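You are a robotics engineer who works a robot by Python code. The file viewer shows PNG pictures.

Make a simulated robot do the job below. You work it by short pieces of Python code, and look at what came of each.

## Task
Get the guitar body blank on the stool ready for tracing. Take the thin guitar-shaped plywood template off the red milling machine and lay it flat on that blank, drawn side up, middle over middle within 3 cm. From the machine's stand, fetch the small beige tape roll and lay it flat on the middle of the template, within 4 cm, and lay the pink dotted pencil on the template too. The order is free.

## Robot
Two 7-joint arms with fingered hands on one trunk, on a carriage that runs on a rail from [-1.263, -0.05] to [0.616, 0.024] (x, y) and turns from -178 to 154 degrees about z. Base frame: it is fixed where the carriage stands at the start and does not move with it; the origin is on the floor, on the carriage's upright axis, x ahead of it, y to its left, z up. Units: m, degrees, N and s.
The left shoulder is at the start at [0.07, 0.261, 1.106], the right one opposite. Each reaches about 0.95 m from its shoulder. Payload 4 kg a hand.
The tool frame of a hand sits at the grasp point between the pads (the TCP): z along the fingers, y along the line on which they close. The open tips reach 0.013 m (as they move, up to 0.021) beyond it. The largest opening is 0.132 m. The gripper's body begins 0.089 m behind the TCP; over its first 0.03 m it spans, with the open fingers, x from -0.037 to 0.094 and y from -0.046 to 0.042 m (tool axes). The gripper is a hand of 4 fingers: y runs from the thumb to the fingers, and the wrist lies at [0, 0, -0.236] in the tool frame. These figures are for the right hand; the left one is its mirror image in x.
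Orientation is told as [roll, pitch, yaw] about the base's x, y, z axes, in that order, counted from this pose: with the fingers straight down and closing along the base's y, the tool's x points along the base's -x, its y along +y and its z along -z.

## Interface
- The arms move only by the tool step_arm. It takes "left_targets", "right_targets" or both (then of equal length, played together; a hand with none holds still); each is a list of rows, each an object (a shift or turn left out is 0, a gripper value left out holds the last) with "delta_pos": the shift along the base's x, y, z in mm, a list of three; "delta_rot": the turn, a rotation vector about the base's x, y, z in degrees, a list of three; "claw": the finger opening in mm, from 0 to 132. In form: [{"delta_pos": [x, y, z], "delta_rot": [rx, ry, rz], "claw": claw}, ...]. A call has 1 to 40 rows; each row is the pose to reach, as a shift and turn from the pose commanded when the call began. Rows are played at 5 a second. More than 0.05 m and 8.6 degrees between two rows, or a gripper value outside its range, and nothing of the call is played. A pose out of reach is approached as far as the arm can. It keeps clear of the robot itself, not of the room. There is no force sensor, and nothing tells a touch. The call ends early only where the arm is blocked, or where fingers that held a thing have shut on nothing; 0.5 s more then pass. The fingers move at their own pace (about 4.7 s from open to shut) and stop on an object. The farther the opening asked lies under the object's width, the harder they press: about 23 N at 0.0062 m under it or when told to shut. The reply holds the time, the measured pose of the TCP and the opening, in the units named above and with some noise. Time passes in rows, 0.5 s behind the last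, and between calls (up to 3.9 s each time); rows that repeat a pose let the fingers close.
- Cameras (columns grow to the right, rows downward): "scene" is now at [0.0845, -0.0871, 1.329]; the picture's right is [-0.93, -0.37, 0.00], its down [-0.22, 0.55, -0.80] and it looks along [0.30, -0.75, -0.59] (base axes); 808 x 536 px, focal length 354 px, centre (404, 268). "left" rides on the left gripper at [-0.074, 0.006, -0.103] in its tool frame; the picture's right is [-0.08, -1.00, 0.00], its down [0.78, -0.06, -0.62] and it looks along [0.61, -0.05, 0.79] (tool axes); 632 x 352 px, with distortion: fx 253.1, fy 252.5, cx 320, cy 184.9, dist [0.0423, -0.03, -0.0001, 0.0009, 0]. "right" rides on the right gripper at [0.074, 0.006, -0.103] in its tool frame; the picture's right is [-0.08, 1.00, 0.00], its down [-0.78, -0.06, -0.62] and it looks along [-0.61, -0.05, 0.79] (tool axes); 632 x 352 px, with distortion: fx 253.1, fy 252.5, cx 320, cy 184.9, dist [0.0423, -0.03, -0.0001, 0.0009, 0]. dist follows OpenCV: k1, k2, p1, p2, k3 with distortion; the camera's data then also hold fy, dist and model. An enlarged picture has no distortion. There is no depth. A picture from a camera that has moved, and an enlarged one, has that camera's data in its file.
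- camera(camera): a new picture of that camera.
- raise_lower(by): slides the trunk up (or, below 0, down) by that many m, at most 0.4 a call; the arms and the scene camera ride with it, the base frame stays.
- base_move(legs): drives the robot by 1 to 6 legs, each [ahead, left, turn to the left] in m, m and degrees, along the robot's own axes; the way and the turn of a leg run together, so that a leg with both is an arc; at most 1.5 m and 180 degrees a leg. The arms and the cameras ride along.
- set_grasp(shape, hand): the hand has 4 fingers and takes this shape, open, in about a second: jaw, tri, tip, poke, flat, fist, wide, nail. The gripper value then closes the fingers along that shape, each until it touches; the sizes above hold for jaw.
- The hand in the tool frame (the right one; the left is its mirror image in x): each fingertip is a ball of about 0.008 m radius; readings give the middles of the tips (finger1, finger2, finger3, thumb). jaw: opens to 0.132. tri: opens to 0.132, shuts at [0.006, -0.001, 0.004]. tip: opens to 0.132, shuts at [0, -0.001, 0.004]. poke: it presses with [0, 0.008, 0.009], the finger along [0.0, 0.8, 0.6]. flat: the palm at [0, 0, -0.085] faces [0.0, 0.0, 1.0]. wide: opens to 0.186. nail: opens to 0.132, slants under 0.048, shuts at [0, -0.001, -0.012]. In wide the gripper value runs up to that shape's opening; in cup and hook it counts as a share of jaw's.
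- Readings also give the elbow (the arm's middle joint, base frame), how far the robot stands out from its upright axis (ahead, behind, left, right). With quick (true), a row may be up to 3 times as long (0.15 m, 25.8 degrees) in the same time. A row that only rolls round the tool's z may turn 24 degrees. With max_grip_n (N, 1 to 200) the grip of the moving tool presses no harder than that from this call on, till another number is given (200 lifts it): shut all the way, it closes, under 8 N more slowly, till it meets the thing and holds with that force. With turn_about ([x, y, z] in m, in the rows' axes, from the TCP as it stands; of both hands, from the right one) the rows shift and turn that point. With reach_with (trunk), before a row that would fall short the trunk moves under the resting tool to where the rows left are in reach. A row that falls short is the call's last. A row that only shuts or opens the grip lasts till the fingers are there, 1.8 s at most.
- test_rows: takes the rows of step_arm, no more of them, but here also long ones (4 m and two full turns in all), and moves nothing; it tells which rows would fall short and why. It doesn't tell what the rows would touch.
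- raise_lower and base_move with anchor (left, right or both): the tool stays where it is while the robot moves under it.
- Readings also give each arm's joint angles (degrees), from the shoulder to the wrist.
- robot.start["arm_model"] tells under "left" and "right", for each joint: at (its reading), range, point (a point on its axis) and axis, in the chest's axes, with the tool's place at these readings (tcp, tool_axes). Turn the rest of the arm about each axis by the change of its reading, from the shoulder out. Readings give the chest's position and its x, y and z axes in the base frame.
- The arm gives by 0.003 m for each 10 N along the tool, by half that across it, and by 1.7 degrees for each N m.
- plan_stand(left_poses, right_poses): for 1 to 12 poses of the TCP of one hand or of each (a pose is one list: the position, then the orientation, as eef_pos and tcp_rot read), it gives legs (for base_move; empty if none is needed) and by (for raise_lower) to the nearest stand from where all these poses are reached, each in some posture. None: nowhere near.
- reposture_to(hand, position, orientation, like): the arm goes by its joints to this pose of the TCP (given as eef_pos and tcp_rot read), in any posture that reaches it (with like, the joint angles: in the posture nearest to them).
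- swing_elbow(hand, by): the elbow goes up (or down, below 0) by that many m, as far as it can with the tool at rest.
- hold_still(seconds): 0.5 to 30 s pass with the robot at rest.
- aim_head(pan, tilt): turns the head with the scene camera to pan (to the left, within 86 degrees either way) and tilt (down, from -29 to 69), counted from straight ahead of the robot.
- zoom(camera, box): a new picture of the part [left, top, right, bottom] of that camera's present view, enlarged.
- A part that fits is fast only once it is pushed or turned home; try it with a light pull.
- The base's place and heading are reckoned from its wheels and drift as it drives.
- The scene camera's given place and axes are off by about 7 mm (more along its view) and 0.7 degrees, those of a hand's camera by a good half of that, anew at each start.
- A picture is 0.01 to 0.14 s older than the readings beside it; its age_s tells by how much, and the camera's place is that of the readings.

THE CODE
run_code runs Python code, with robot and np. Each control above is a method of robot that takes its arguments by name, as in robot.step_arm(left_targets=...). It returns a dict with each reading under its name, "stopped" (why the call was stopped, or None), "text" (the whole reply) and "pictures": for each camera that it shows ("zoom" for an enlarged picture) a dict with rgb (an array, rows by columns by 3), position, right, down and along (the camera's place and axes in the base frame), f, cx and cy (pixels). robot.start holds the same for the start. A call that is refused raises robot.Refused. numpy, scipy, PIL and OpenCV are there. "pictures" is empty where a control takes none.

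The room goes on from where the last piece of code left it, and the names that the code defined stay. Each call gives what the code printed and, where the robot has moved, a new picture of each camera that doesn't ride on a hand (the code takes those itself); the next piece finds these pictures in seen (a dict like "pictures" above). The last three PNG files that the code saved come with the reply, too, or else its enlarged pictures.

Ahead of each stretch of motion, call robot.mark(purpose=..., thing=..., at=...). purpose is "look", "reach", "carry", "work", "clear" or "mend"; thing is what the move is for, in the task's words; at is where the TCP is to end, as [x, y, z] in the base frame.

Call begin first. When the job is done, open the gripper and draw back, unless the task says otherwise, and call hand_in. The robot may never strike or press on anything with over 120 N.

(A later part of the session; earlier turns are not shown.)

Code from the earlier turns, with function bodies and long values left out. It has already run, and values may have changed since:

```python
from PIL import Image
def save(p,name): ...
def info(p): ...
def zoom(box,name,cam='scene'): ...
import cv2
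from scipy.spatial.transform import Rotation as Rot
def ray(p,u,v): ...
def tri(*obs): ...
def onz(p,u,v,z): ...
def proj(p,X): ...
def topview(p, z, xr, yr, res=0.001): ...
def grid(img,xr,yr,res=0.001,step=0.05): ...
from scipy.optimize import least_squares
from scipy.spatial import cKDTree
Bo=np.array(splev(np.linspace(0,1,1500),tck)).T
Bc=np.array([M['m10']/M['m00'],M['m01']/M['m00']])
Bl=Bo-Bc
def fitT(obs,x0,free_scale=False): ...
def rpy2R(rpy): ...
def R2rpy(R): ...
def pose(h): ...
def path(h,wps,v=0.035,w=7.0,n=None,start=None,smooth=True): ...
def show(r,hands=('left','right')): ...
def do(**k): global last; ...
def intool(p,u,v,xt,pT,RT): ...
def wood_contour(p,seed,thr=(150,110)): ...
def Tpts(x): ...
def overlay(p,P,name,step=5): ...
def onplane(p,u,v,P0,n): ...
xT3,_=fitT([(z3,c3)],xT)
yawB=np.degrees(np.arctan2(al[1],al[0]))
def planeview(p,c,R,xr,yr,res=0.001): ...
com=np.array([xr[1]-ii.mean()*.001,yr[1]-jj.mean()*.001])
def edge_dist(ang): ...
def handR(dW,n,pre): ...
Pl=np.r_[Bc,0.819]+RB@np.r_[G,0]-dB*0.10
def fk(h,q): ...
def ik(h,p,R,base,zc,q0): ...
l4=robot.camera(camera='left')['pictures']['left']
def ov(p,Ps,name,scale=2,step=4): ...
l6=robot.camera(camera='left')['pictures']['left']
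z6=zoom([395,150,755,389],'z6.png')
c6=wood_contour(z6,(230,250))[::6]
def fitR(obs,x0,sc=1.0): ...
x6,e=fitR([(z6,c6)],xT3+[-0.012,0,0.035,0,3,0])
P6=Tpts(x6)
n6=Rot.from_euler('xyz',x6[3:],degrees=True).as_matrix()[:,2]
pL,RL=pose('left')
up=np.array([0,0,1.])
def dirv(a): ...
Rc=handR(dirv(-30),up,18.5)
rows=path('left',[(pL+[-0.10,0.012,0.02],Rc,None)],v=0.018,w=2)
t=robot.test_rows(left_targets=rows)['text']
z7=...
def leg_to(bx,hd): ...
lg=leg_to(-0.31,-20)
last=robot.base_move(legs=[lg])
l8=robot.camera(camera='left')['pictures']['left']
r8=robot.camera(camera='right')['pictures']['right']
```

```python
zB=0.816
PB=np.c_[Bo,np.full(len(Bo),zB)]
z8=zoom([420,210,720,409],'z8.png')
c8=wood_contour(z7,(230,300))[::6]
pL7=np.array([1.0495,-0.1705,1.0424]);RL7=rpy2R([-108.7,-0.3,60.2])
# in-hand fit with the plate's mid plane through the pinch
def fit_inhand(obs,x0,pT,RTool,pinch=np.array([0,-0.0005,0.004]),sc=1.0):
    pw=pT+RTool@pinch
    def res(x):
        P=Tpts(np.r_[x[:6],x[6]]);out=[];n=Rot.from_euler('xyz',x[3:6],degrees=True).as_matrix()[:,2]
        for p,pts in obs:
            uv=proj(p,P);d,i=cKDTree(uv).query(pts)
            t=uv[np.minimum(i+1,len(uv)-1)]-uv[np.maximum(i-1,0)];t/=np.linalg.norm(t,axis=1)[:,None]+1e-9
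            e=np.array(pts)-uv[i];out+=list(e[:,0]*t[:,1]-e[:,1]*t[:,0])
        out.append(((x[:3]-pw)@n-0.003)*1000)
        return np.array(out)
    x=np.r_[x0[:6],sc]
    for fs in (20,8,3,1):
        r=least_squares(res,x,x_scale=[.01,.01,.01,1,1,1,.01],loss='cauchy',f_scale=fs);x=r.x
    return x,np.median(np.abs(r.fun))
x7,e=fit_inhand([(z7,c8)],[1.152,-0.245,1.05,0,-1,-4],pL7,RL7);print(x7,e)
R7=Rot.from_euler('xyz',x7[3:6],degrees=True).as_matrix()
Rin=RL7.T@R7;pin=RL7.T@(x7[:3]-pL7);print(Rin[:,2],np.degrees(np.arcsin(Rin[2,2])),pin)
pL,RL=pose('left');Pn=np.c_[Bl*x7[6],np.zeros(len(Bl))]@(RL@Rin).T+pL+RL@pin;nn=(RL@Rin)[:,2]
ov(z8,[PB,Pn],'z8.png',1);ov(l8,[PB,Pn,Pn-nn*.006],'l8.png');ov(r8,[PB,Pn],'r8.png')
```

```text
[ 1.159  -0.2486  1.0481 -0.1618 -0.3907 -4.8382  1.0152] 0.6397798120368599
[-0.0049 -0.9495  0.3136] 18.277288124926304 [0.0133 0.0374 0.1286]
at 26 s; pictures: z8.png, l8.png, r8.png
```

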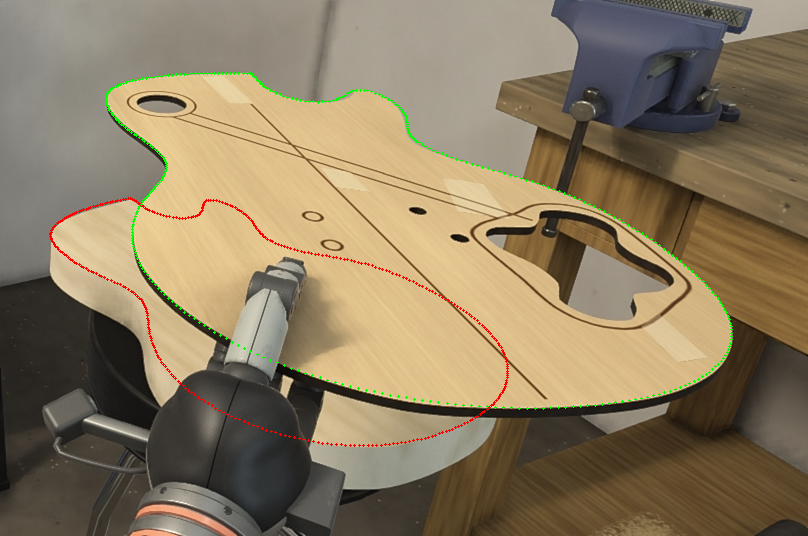

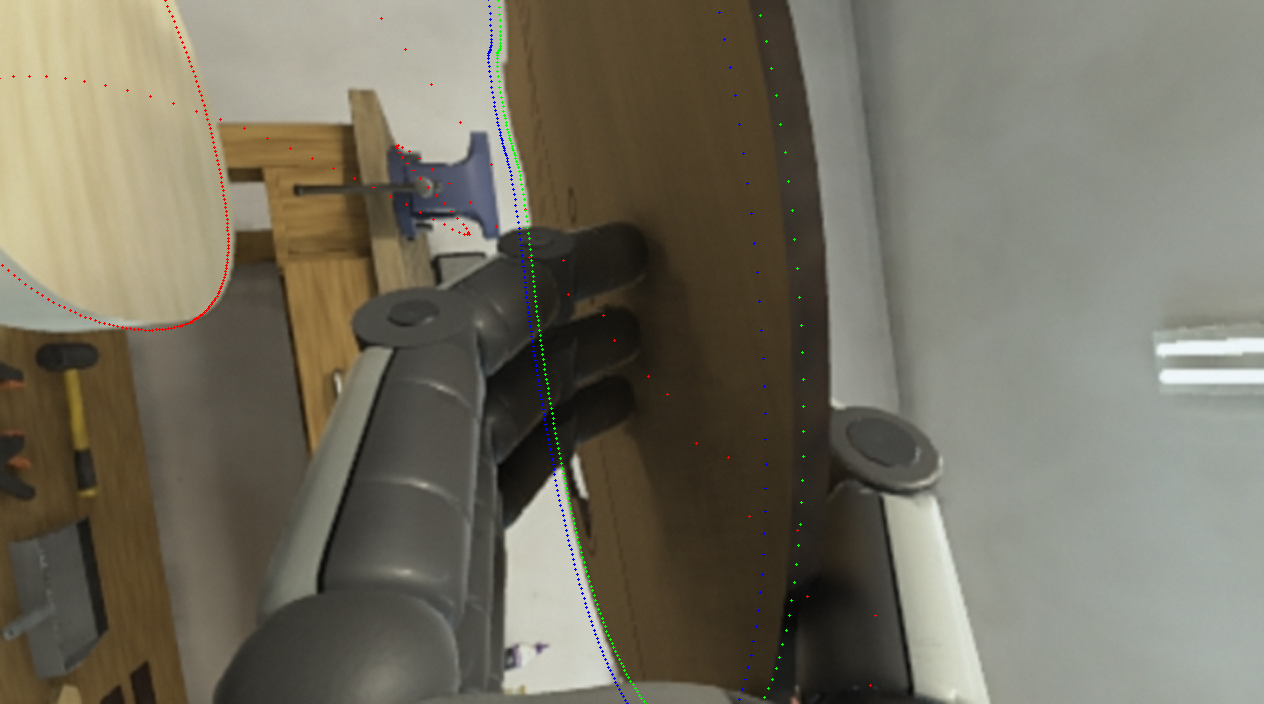

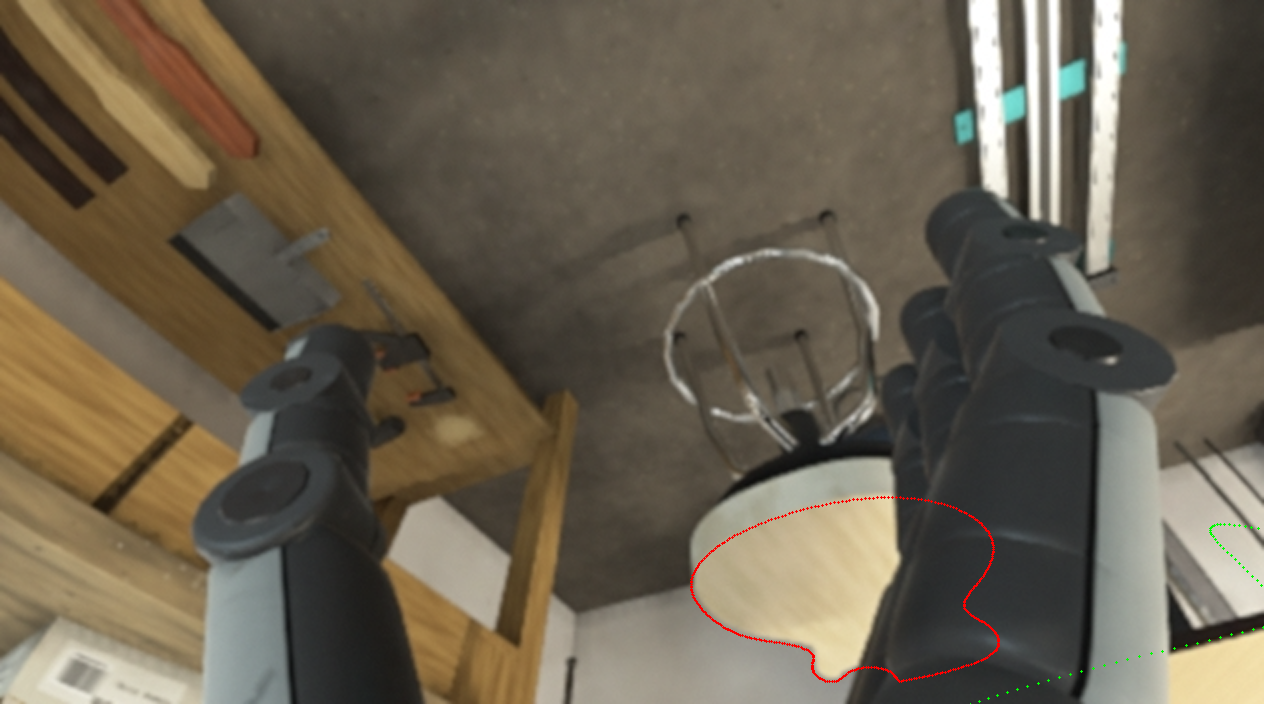

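```python
last=robot.base_move(legs=[[0,0,-35]],anchor='left');show(last)
sc=x7[6]
Rtool=Rin.T          # template axes == blank axes
dB=np.r_[Rtool[:2,2],0];dB/=np.linalg.norm(dB)
def clearance(pT,RTo):
    out=[]
    for x in (-.023,0,.023):
        q=(pT+RTo@np.array([x,.009,.005]))[:2];out.append(-cv2.pointPolygonTest((Bo*1000).astype(np.float32),(float(q[0]*1000),float(q[1]*1000)),True)-8.5)
    return np.round(out,1)
for off in (0.085,0.09,0.095,0.1):
    Pl=np.r_[Bc,zB+0.006]-dB*off-Rtool@pin;print(off,Pl,clearance(Pl,Rtool))
print(R2rpy(Rtool))
Pl=np.r_[Bc,zB+0.006]-dB*0.095-Rtool@pin
rows=path('left',[(Pl+[-.003,0.002,0.09],Rtool,None),(Pl+[0,0,0.022],Rtool,None)],v=0.018,w=2.5)
print(len(rows),robot.test_rows(left_targets=rows)['text'])
print(robot.test_rows(left_targets=path('left',[(Pl+[0,0,0.09],Rtool,None),(Pl,Rtool,None),(Pl-dB*0.1,handR(dB,up,5),None),(Pl+dB*0.02,handR(dB,up,5),None)]))['text'])
```

```text
t 31.5 stopped None base [-0.3032, -0.0143, -54.5] chest [-0.3036, -0.0132, 1.1061]
left [0.2156, -0.3913, 1.0415] [-108.5, -0.3, 41.2] gap 0.0032 elbow [0.1465, 0.0482, 0.7917] q [20.3, 25.3, -41.5, 120.5, -60.0, -55.2, -108.6] 
  tips [[-0.0234, 0.0088, 0.0049], [0.0002, 0.0093, 0.0043], [0.0227, 0.0088, 0.0047], [-0.0001, -0.0099, 0.003]]
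right [-0.4941, -0.6494, 1.0223] [0.0, -0.1, -54.6] gap 0.132 elbow [-0.757, -0.4307, 1.2334] q [11.7, 108.9, 2.6, 121.8, 113.5, -92.3, -59.2] 
  tips [[0.0234, 0.0743, 0.0048], [0.0007, 0.0734, 0.0052], [-0.0227, 0.0746, 0.0056], [-0.0004, -0.075, 0.003]]
0.085 [ 0.2962 -0.5103  0.8173] [12.7  5.6  1.9]
0.09 [ 0.2917 -0.5082  0.8173] [17.3 10.5  6.9]
0.095 [ 0.2871 -0.506   0.8173] [22.  15.4 11.8]
0.1 [ 0.2826 -0.5039  0.8173] [26.7 20.2 16.8]
[-108.2775   -0.2819   65.0366]
19 every row is in reach
left fingertips at the last pose, as now bent (base frame): [[0.303, -0.489, 0.832], [0.293, -0.51, 0.832], [0.283, -0.531, 0.832], [0.286, -0.507, 0.849]]
every row is in reach
left fingertips at the last pose, as now bent (base frame): [[0.319, -0.497, 0.808], [0.31, -0.518, 0.808], [0.3, -0.538, 0.808], [0.306, -0.516, 0.827]]
at 31 s; pictures: scene
```

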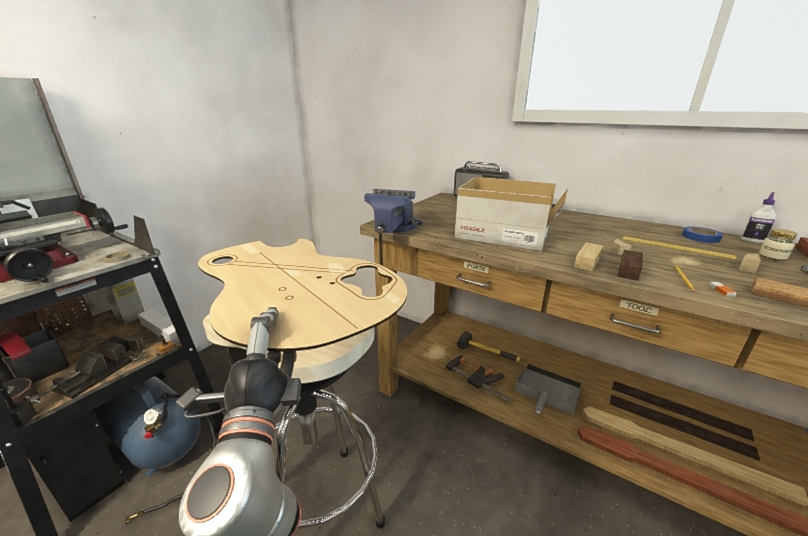

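```python
Pl=np.r_[Bc,zB+0.006]-dB*0.097-Rtool@pin
robot.mark(purpose="carry",thing="plywood template",at=[float(x) for x in Pl])
rows=path('left',[(Pl+[-.004,0.003,0.09],Rtool,None),(Pl+[0,0,0.022],Rtool,None)],v=0.018,w=2.5)
do(left_targets=rows)
def held():
    pL,RL=pose('left');return np.c_[Bl*sc,np.zeros(len(Bl))]@(RL@Rin).T+pL+RL@pin,(RL@Rin)[:,2]
Pn,nn=held()
l9=robot.camera(camera='left')['pictures']['left'];z9=zoom([170,265,410,424],'z9.png')
def ov(p,Ps,name,scale=2,step=4):
    im=cv2.resize(p['rgb'],None,fx=scale,fy=scale,interpolation=cv2.INTER_CUBIC)
    for P,col in zip(Ps,[(255,0,0),(0,255,0),(0,0,255),(255,0,255)]):
        c=P-p['position'];P=P[c@p['along']>0.5*np.linalg.norm(c,axis=1)]
        if len(P)==0: continue
        for u,v in proj(p,P)[::step]:
            if abs(u)<3000 and abs(v)<3000: cv2.circle(im,(int(round(u*scale)),int(round(v*scale))),1,col,-1)
    Image.fromarray(im).save(name)
ov(z9,[PB,Pn],'z9.png',1);ov(l9,[PB,Pn,Pn-nn*.006],'l9.png')
```

```text
t 35.5 stopped None base [-0.3032, -0.0143, -54.5] chest [-0.3036, -0.0133, 1.1061]
left [0.2847, -0.5059, 0.84] [-108.4, -0.2, 64.9] gap 0.0028 elbow [0.0803, -0.0803, 0.7947] q [30.9, 5.6, -44.6, 58.2, -89.6, -68.7, -70.1] 
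  tips [[-0.0234, 0.0088, 0.0049], [0.0002, 0.0093, 0.0043], [0.0227, 0.0088, 0.0047], [-0.0001, -0.0099, 0.003]]
at 35 s; pictures: scene, z9.png, l9.png
```

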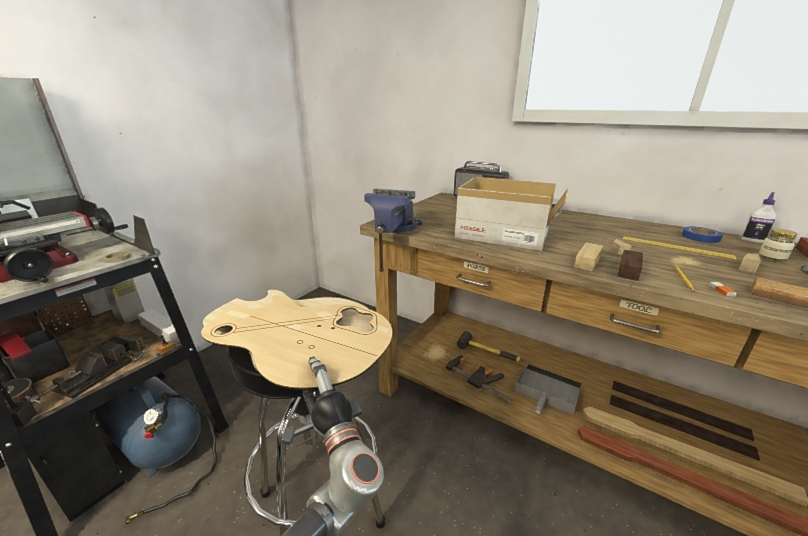

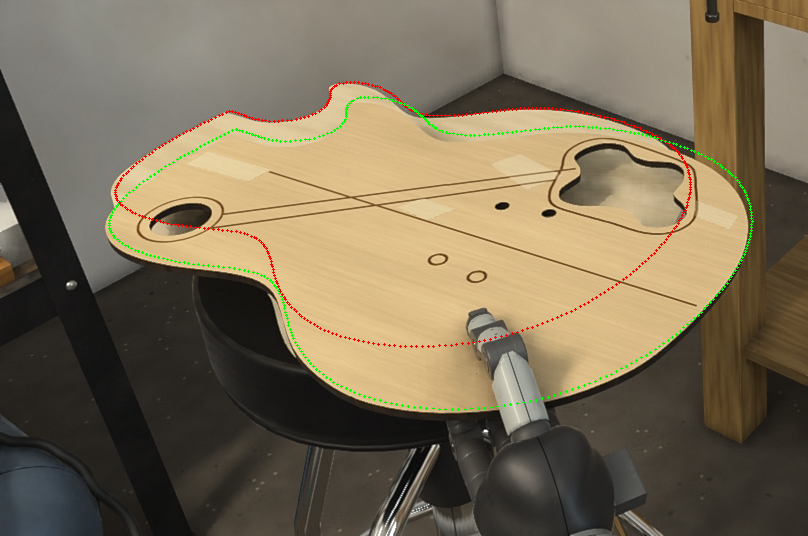

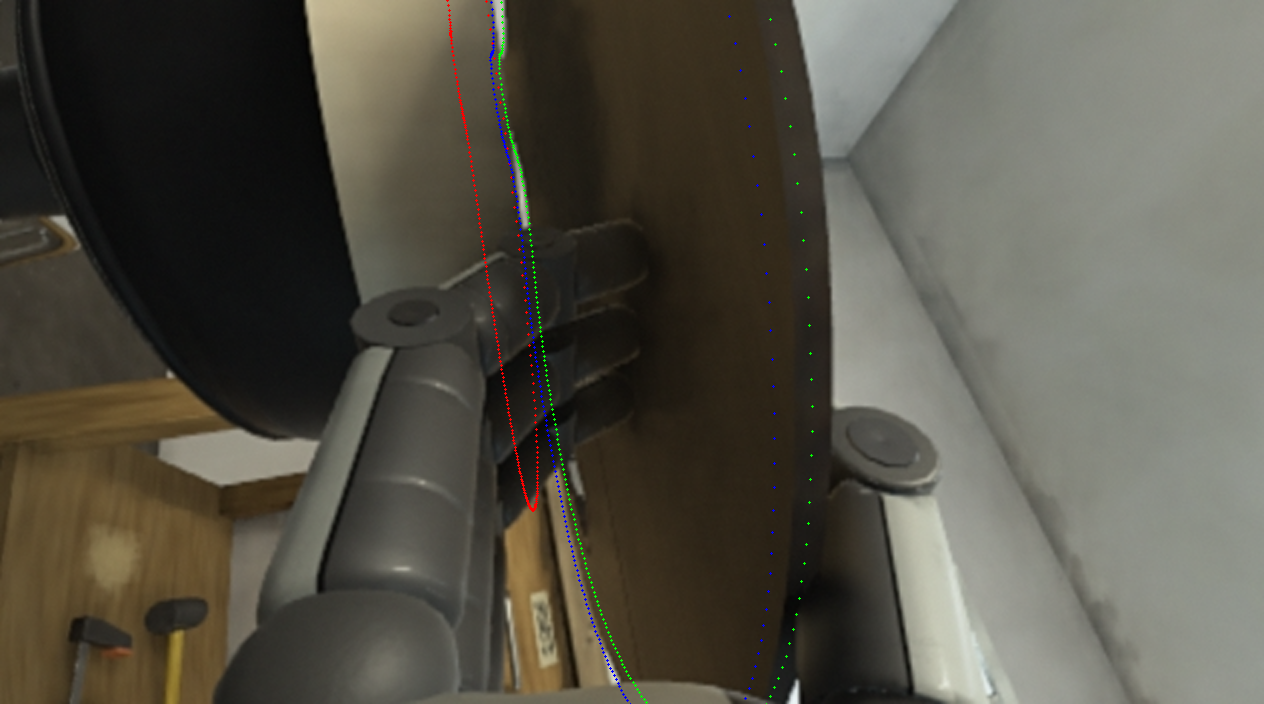

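```python
l9z=zoom([130,0,430,167],'l9z.png','left')
l9z['rgb']=np.clip(255*(l9z['rgb']/255.)**0.6*1.2,0,255).astype(np.uint8)
ov(l9z,[PB,Pn,Pn-nn*.006,PB-[0,0,0.045]],'l9z.png',2,12)
# hand camera check on the open fingertips (picture l4)
p4=np.array([1.0697,-0.1222,0.9562]);R4=rpy2R([-110.4,-7.7,56.5])
tips=np.array([[-0.0232,0.0298,0.0045],[-0.0003,0.0301,0.0047],[0.0218,0.0304,0.0051],[-0.0005,-0.0318,0.0039]])@R4.T+p4
im=cv2.resize(l4['rgb'],None,fx=4,fy=4,interpolation=cv2.INTER_CUBIC)
for t,(u,v) in zip(tips,proj(l4,tips)): cv2.circle(im,(int(u*4),int(v*4)),int(4*253*0.008/((t-l4['position'])@l4['along'])),(255,0,0),1)
Image.fromarray(im[350:950,850:1750]).save('tips.png')
```

```text
at 35 s; pictures: l9z.png, tips.png
```

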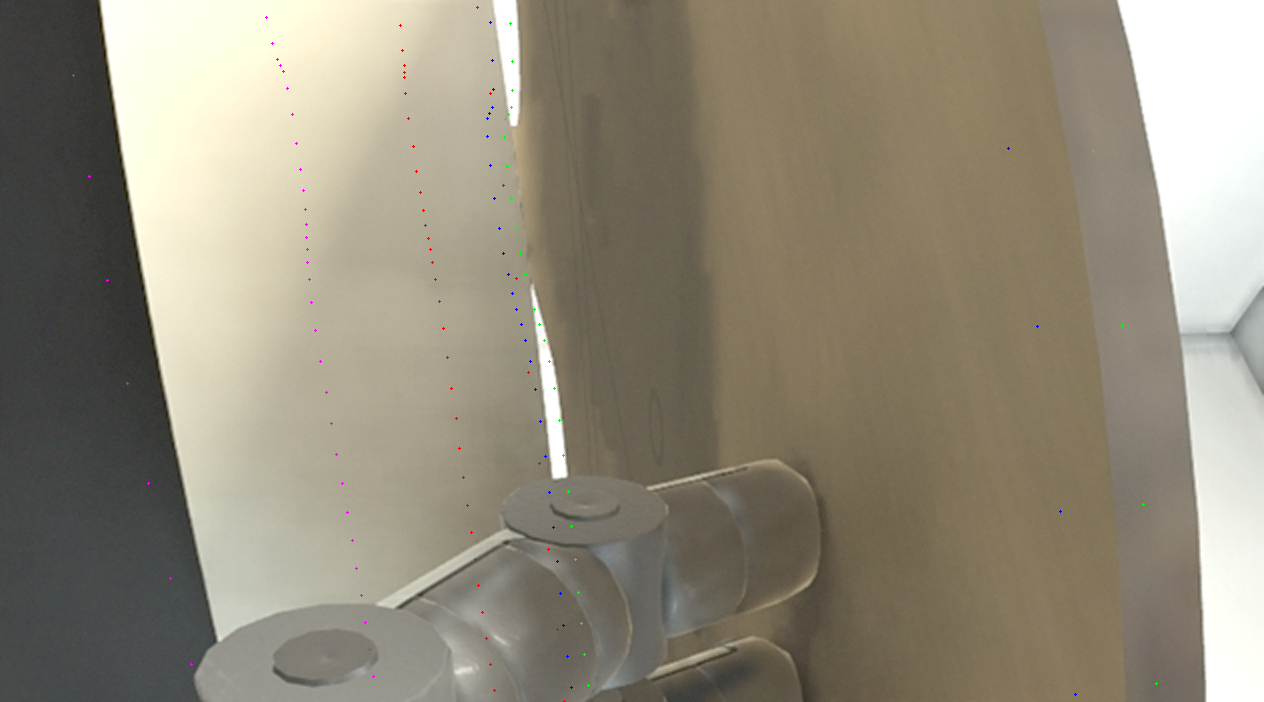

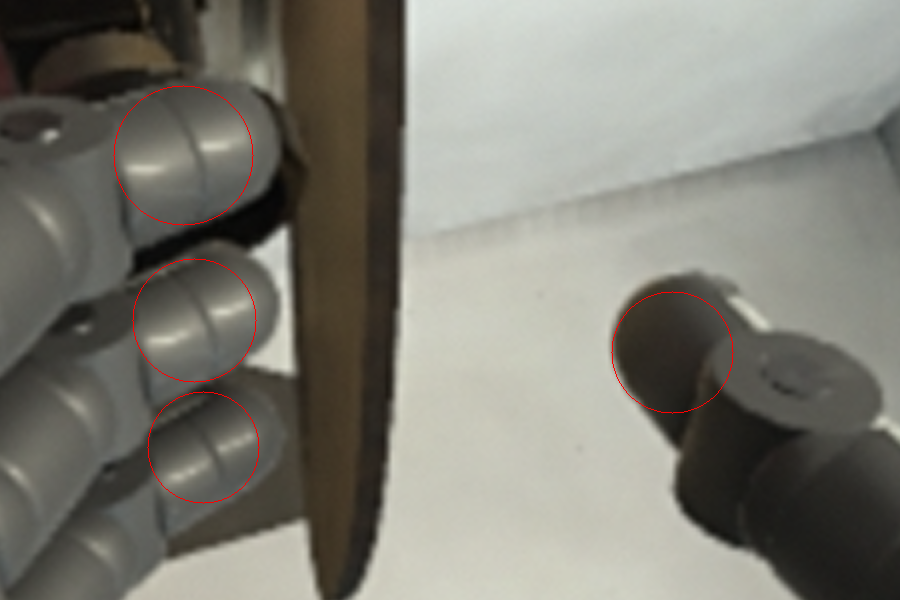

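```python
pL,RL=pose('left')
rows=[{'delta_pos':[0,0,-z]} for z in (3,8,13,17,20,22,23)]
rows+=[{'delta_pos':[0,0,-23],'claw':c} for c in (28,)]
do(left_targets=rows)
l10=robot.camera(camera='left')['pictures']['left'];z10=zoom([170,265,410,424],'z10.png')
Pn=np.c_[Bl*sc+Bc-dB[:2]*0.097,np.full(len(Bl),zB+.006)]
ov(z10,[PB,Pn],'z10.png',1,8);ov(l10,[PB,Pn,Pn-up*.006],'l10.png')
```

```text
t 38.8 stopped None base [-0.3032, -0.0143, -54.5] chest [-0.3041, -0.0129, 1.1061]
left [0.2844, -0.5062, 0.8144] [-108.2, -0.3, 64.9] gap 0.0273 elbow [0.0795, -0.0827, 0.7982] q [31.1, 4.9, -45.5, 53.4, -90.9, -69.5, -65.7] 
  tips [[-0.0239, 0.0213, 0.0046], [0.0003, 0.0218, 0.0048], [0.0237, 0.0212, 0.0051], [-0.0002, -0.0236, 0.0037]]
at 39 s; pictures: scene, z10.png, l10.png
```

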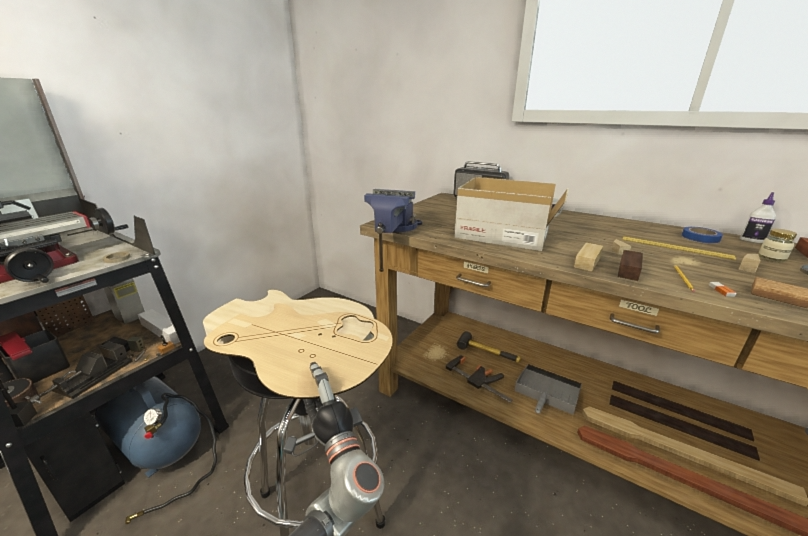

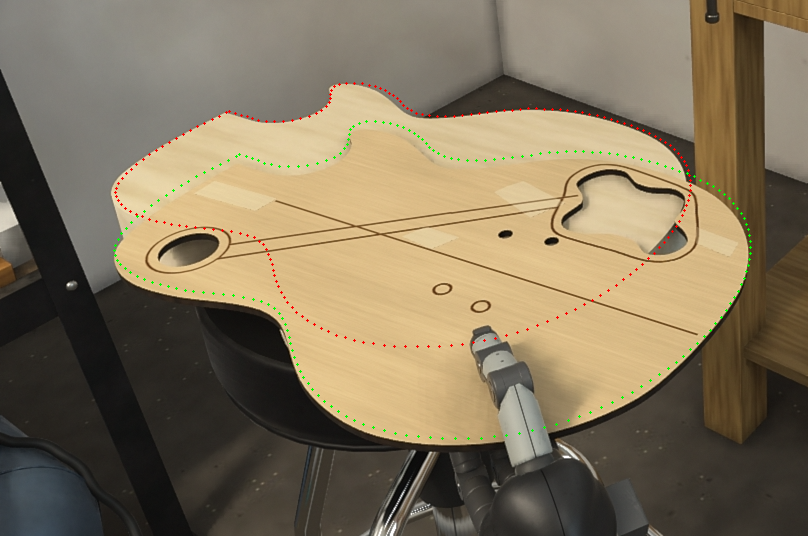

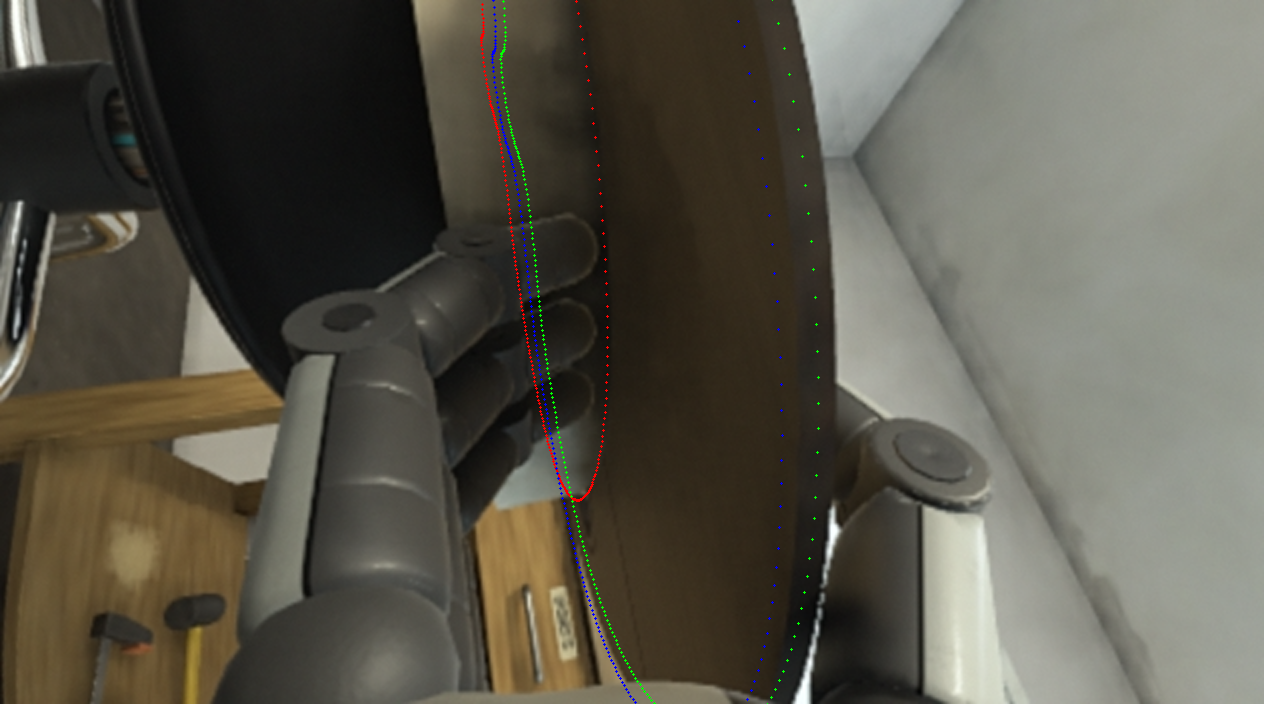

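```python
f7=[(317,314),(333,338),(404,310),(440,333),(511,467),(266,221),(192,220)]
FL=np.array([(R7.T@(onplane(z7,u,v,x7[:3],R7[:,2])-x7[:3]))[:2]/x7[6] for u,v in f7])
def simfit(A,Bq):
    a=A-A.mean(0);b=Bq-Bq.mean(0);za=a[:,0]+1j*a[:,1];zb=b[:,0]+1j*b[:,1];k=(za.conj()@zb)/(za.conj()@za)
    c=(Bq.mean(0)@[1,1j])-k*(A.mean(0)@[1,1j]);return np.array([c.real,c.imag]),np.degrees(np.angle(k)),abs(k),np.abs(k*za-zb).max()
f10=[(443,289),(481,306),(505,234),(552,241),(698,334),(276,201),(188,249)]
cN,yN,sN,e=simfit(FL,np.array([onz(z10,u,v,zB+.006)[:2] for u,v in f10]));print(cN,yN,sN,e)
def fit_flat(obs,z,x0):
    def res(x):
        P=Tpts(np.r_[x[0],x[1],z,0,0,x[2],x[3] if len(x)>3 else 1]);out=[]
        for p,pts in obs:
            uv=proj(p,P);d,i=cKDTree(uv).query(pts)
            t=uv[np.minimum(i+1,len(uv)-1)]-uv[np.maximum(i-1,0)];t/=np.linalg.norm(t,axis=1)[:,None]+1e-9
            e=np.array(pts)-uv[i];out+=list(e[:,0]*t[:,1]-e[:,1]*t[:,0])
        return np.array(out)
    x=np.array(x0,float)
    for fs in (5,2,1):
        r=least_squares(res,x,x_scale=[.01,.01,1,.01][:len(x)],loss='cauchy',f_scale=fs);x=r.x
    return x,np.median(np.abs(r.fun))
c10=wood_contour(z10,(380,330))[::3]
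cb=c10[(c10[:,1]<165)&(c10[:,0]<682)|((c10[:,1]<195)&(c10[:,0]<200))]
xb,e=fit_flat([(z10,cb)],zB,[*Bc,0.01]);print('blank',xb,e)
ct=c10[(c10[:,1]>245)&((c10[:,0]<490)|((c10[:,0]>600)&(c10[:,0]<690)))]
print('templ',fit_flat([(z10,ct)],zB+.006,[*cN,0.01]))
print('needed',xb[:2]-cN,np.linalg.norm(xb[:2]-cN),np.degrees(np.arctan2(*(xb[:2]-cN)[::-1])))
```

```text
[ 0.3944 -0.5671] 0.7888292870249792 0.998362666643458 0.0006478509006395358
blank [ 0.489  -0.6107  0.0481] 0.3930236495541832
templ (array([ 0.396 , -0.5676,  0.3638]), np.float64(0.5738231957821794))
needed [ 0.0946 -0.0437] 0.10416542246327168 -24.785400751407863
at 39 s; pictures: none, as the robot has not moved
```

```python
cN=np.array([0.395,-0.5673]);yN=0.55;cBn=xb[:2]
def R2(a): a=np.radians(a);return np.array([[np.cos(a),-np.sin(a)],[np.sin(a),np.cos(a)]])
comL=R2(yawB)@com
dP=(cBn-cN)/np.linalg.norm(cBn-cN);lat=np.array([-dP[1],dP[0]])
Q=Bl@R2(yN).T+cN;comW=cN+R2(yN)@comL
i=np.argmin(np.abs((Q-comW)@lat-0.003)+((Q-comW)@dP>0));tq=Q[i+12]-Q[i-12];nrm=np.array([tq[1],-tq[0]]);nrm*=np.sign(nrm@dP)/np.linalg.norm(nrm)
E0=Q[i];E1=Bl[i]+cBn;print(E0,E1,np.degrees(np.arctan2(nrm[1],nrm[0])))
Rp=handR(np.r_[nrm,0],up,2);dE=(E1-E0)/np.linalg.norm(E1-E0)
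S0=np.r_[E0-nrm*0.011-dE*0.014,0.817];S1=np.r_[E1-nrm*0.011,0.817]
pL,RL=pose('left');print(pL,S0,S1)
rows=path('left',[(S0,Rp,None)],v=0.02,w=3.5);rows+=[dict(rows[-1],claw=0)]
t=robot.test_rows(left_targets=rows)['text'];print(t)
robot.mark(purpose="reach",thing="edge of the plywood template",at=[float(x) for x in S0])
if t.startswith('every'):
    do(left_targets=rows)
    l11=robot.camera(camera='left')['pictures']['left'];z11=zoom([170,265,410,424],'z11.png')
    Pn=np.c_[Q,np.full(len(Bl),zB+.006)]
    ov(z11,[PB,Pn],'z11.png',1,8);ov(l11,[PB,Pn,Pn-up*.006],'l11.png')
```

```text
[ 0.2203 -0.4751] [ 0.3152 -0.5168] -38.84977445158157
[ 0.2844 -0.5062  0.8144] [ 0.199  -0.4625  0.817 ] [ 0.3066 -0.5099  0.817 ]
every row is in reach
left fingertips at the last pose, as now bent (base frame): [[0.218, -0.448, 0.797], [0.204, -0.466, 0.796], [0.189, -0.484, 0.796], [0.201, -0.464, 0.842]]
t 42.5 stopped None base [-0.3032, -0.0143, -54.5] chest [-0.3041, -0.0129, 1.1062]
left [0.1977, -0.462, 0.8197] [-92.1, 0.0, 51.1] gap 0.0001 elbow [0.0574, 0.0134, 0.7584] q [15.4, 10.5, -45.4, 90.0, -72.1, -59.9, -92.9] 
  tips [[-0.0233, 0.0052, 0.004], [0.0, 0.0076, 0.0055], [0.0231, 0.0038, 0.0039], [-0.0003, -0.0051, 0.0032]]
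at 42 s; pictures: scene, z11.png, l11.png
```

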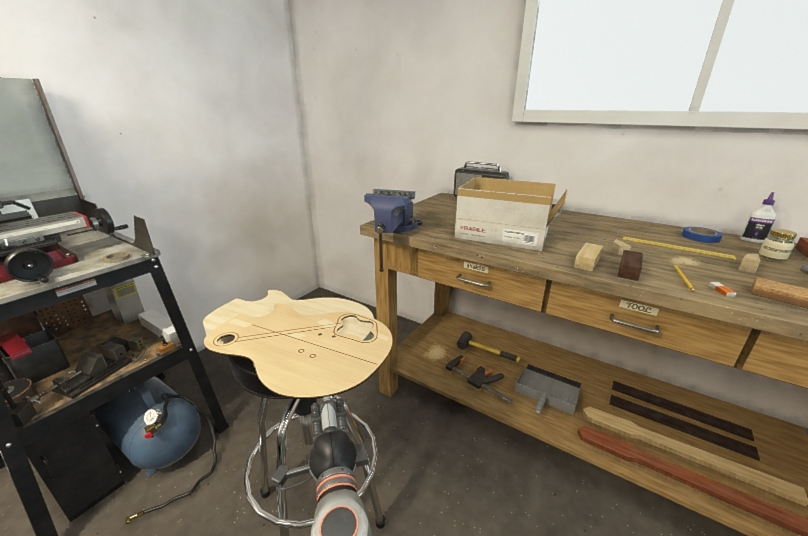

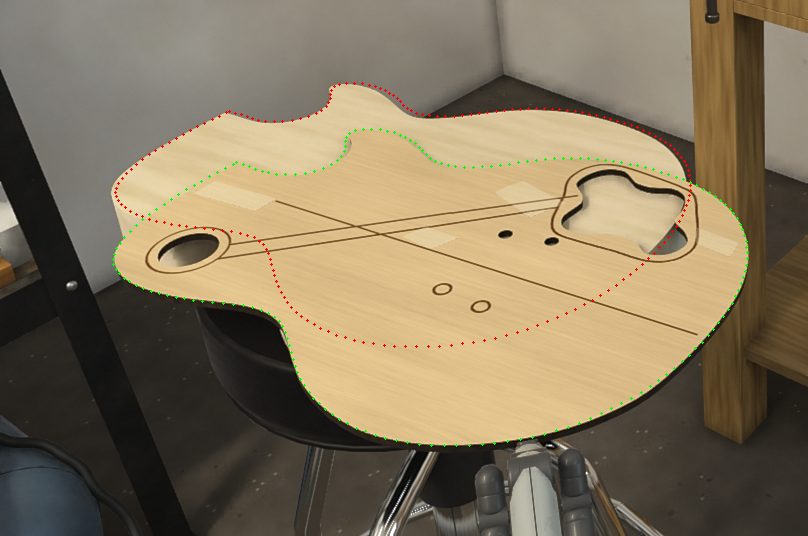

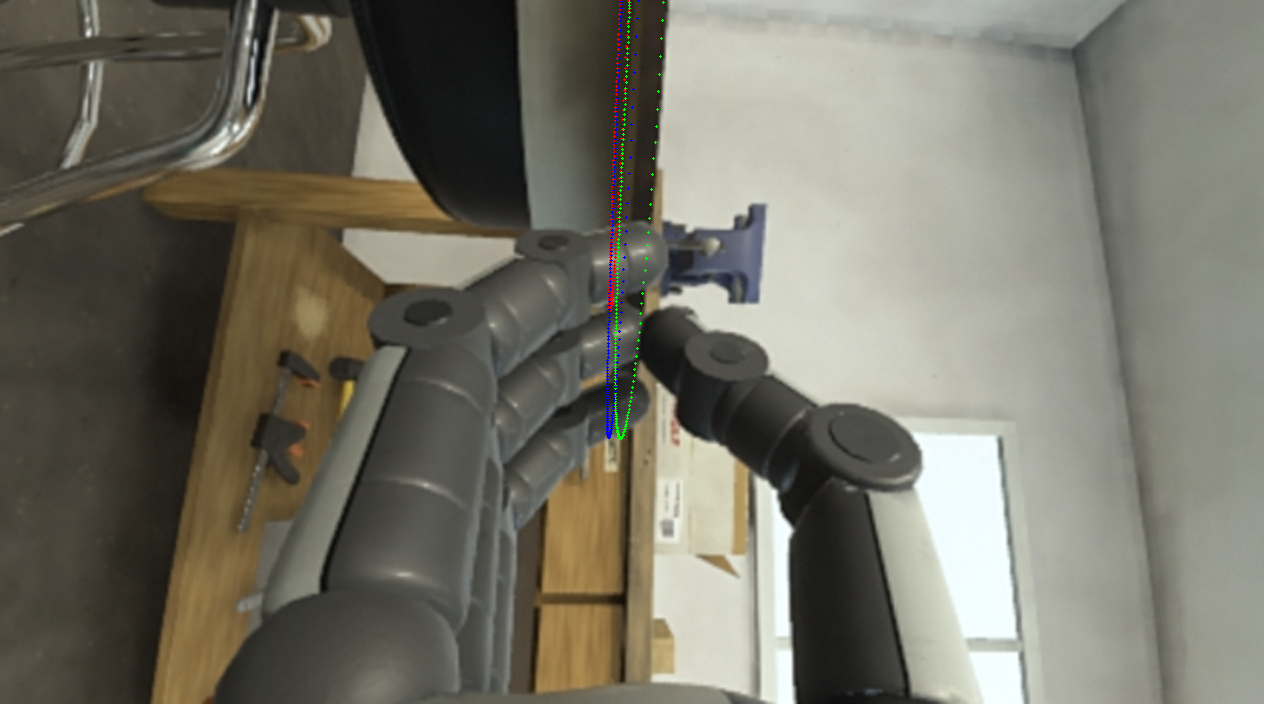

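```python
robot.mark(purpose="work",thing="plywood template: slide it middle over middle on the blank",at=[float(S1[0]),float(S1[1]),0.82])
pL,RL=pose('left')
tgt=np.r_[S1[:2]-dE*0.016,pL[2]]
rows=path('left',[(tgt,RL,None)],v=0.009)
do(left_targets=rows)
l12=robot.camera(camera='left')['pictures']['left'];z12=zoom([185,270,395,409],'z12.png')
ov(l12,[PB],'l12.png')
r12=zoom([380,230,632,352],'r12.png','right')
```

```text
t 46.0 stopped None base [-0.3032, -0.0143, -54.5] chest [-0.3041, -0.0115, 1.1067]
left [0.2926, -0.5038, 0.818] [-92.1, -0.1, 51.0] gap 0.0001 elbow [0.1028, -0.0227, 0.7827] q [24.6, 12.7, -41.7, 76.9, -68.8, -51.2, -86.2] 
  tips [[-0.0225, 0.0048, 0.0051], [0.0007, 0.0091, 0.0069], [0.0232, 0.0033, 0.0045], [0.0004, -0.0058, 0.0041]]
at 46 s; pictures: scene, z12.png, l12.png, r12.png
```

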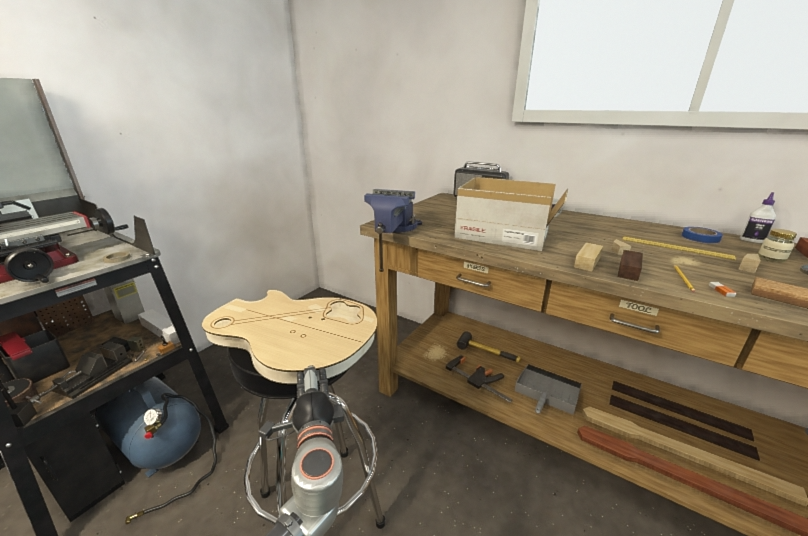

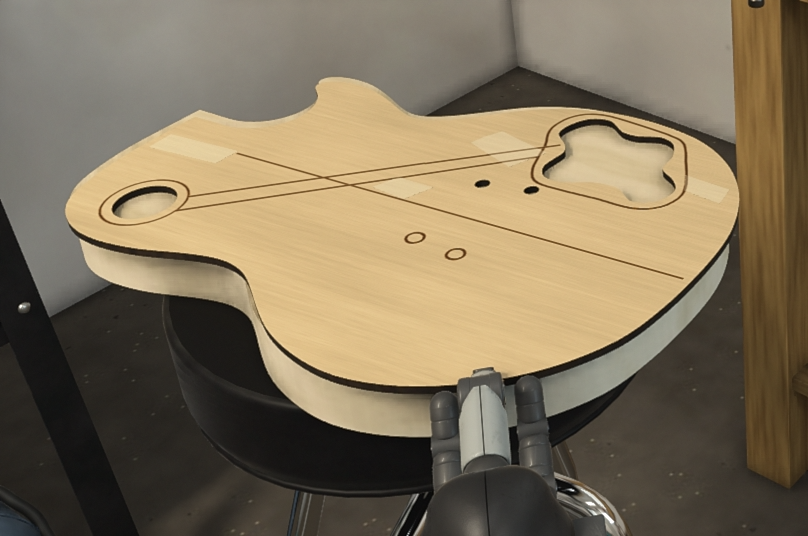

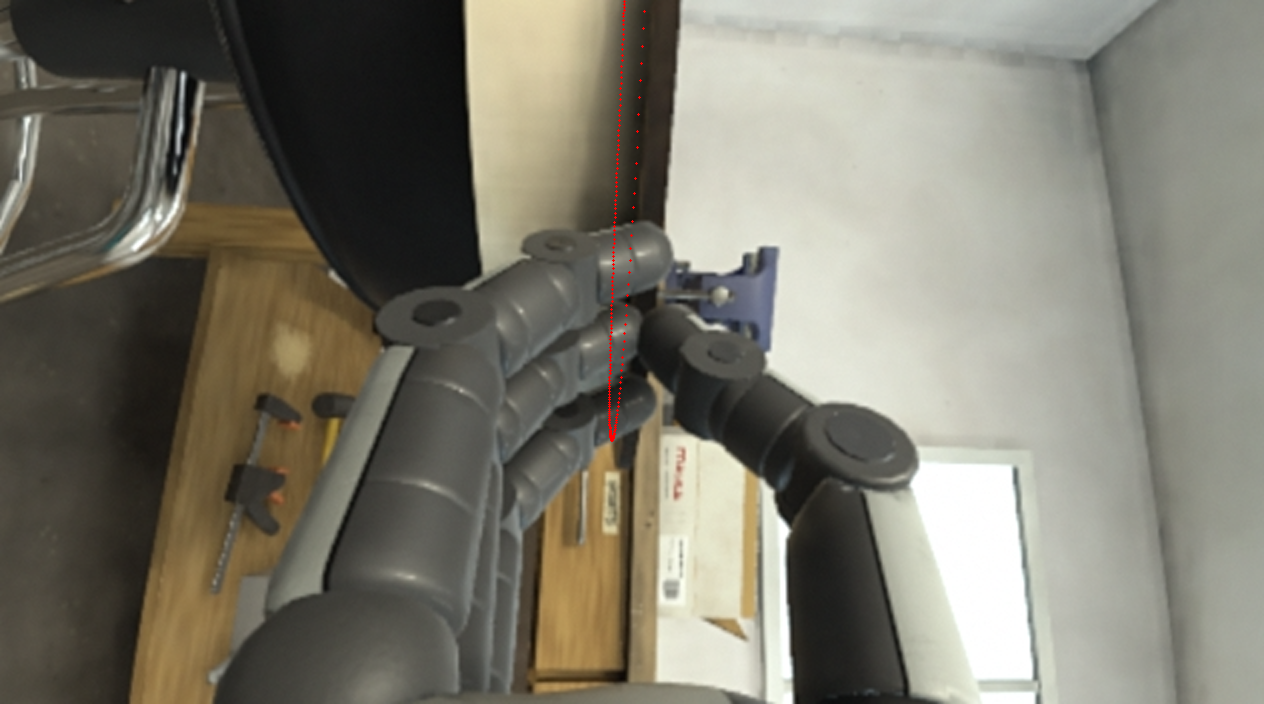

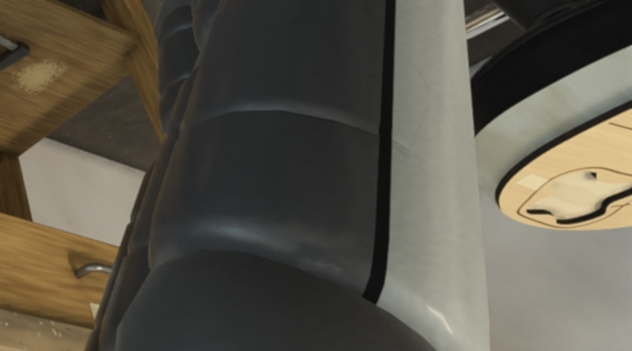

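```python
f12=[(415,238),(455,254),(482,183),(531,190),(683,278),(237,153),(146,203)]
cN,yN,sN,e=simfit(FL,np.array([onz(z12,u,v,zB+.006)[:2] for u,v in f12]));print(cN,yN,sN,e,'left',cBn-cN)
bot=np.array([(90,266),(110,282),(150,293),(200,298),(235,305),(262,358),(290,398),(330,422),(380,434),(420,437),(570,412),(620,384),(670,344),(710,298)],float)
print(fit_flat([(z12,bot)],zB-0.045,[*Bc,0.01]))
PBn=np.c_[Bl+cBn,np.full(len(Bl),zB)]
ov(z12,[PBn+[0,0,.006],PBn-[0,0,.045]],'z12o.png',1,8)
pL,RL=pose('left')
for t in last['left_fingertips']:
    q=pL+RL@np.array(t);print(q,-cv2.pointPolygonTest((PBn[:,:2]*1000).astype(np.float32),(float(q[0]*1000),float(q[1]*1000)),True)-8)
```

```text
[ 0.4738 -0.6047] 1.9150637711163614 0.9949526133805439 0.001892716507308102 left [ 0.0152 -0.0061]
(array([ 0.4913, -0.6129, -0.0747]), np.float64(0.3873578020191484))
[ 0.3109 -0.4896  0.8134] 13.68181117977663
[ 0.2978 -0.5089  0.8092] 10.600515571261806
[ 0.2816 -0.5247  0.8148] 15.348262725669922
[ 0.2954 -0.5066  0.8239] 13.937375039875665
at 46 s; pictures: z12o.png
```

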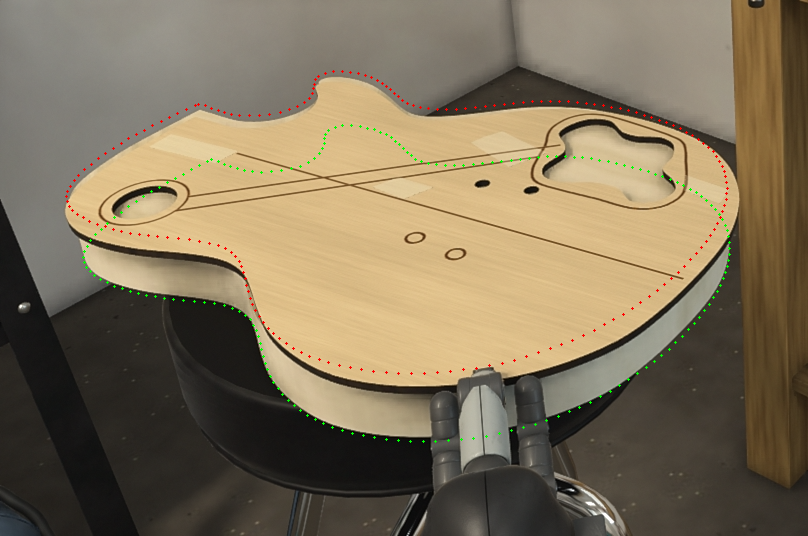

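```python
rows=[{'delta_pos':[13.6*k,0,0.7*k]} for k in (0.2,0.5,0.8,1.0)]
do(left_targets=rows)
pL,RL=pose('left');tb=pL+np.r_[-nrm*0.06,0.012]
robot.mark(purpose="clear",thing="plywood template",at=[float(x) for x in tb])
do(left_targets=path('left',[(pL+np.r_[-nrm*0.015,0],RL,None),(tb,RL,None)],v=0.02))
z13=zoom([185,270,395,409],'z13.png')
ov(z13,[PBn+[0,0,.006],PBn-[0,0,.045]],'z13o.png',1,8)
```

```text
t 47.1 stopped None base [-0.3032, -0.0143, -54.5] chest [-0.304, -0.0116, 1.1067]
left [0.3076, -0.5039, 0.819] [-92.1, -0.1, 51.0] gap 0.0001 elbow [0.1094, -0.0246, 0.7854] q [25.4, 13.5, -41.2, 75.9, -68.3, -50.0, -85.6] 
  tips [[-0.0233, 0.0028, 0.004], [0.0007, 0.0091, 0.0069], [0.0234, 0.0014, 0.0042], [-0.0007, -0.0044, 0.0032]]
t 48.5 stopped None base [-0.3032, -0.0143, -54.5] chest [-0.304, -0.0115, 1.1067]
left [0.2592, -0.4662, 0.8284] [-92.1, -0.1, 51.0] gap 0.0001 elbow [0.0879, 0.0102, 0.7672] q [18.7, 14.0, -41.6, 88.0, -67.6, -54.9, -92.5] 
  tips [[-0.0227, 0.004, 0.0057], [0.0007, 0.0091, 0.0069], [0.0233, 0.004, 0.0048], [0.0004, -0.006, 0.0032]]
at 49 s; pictures: scene, z13.png, z13o.png
```

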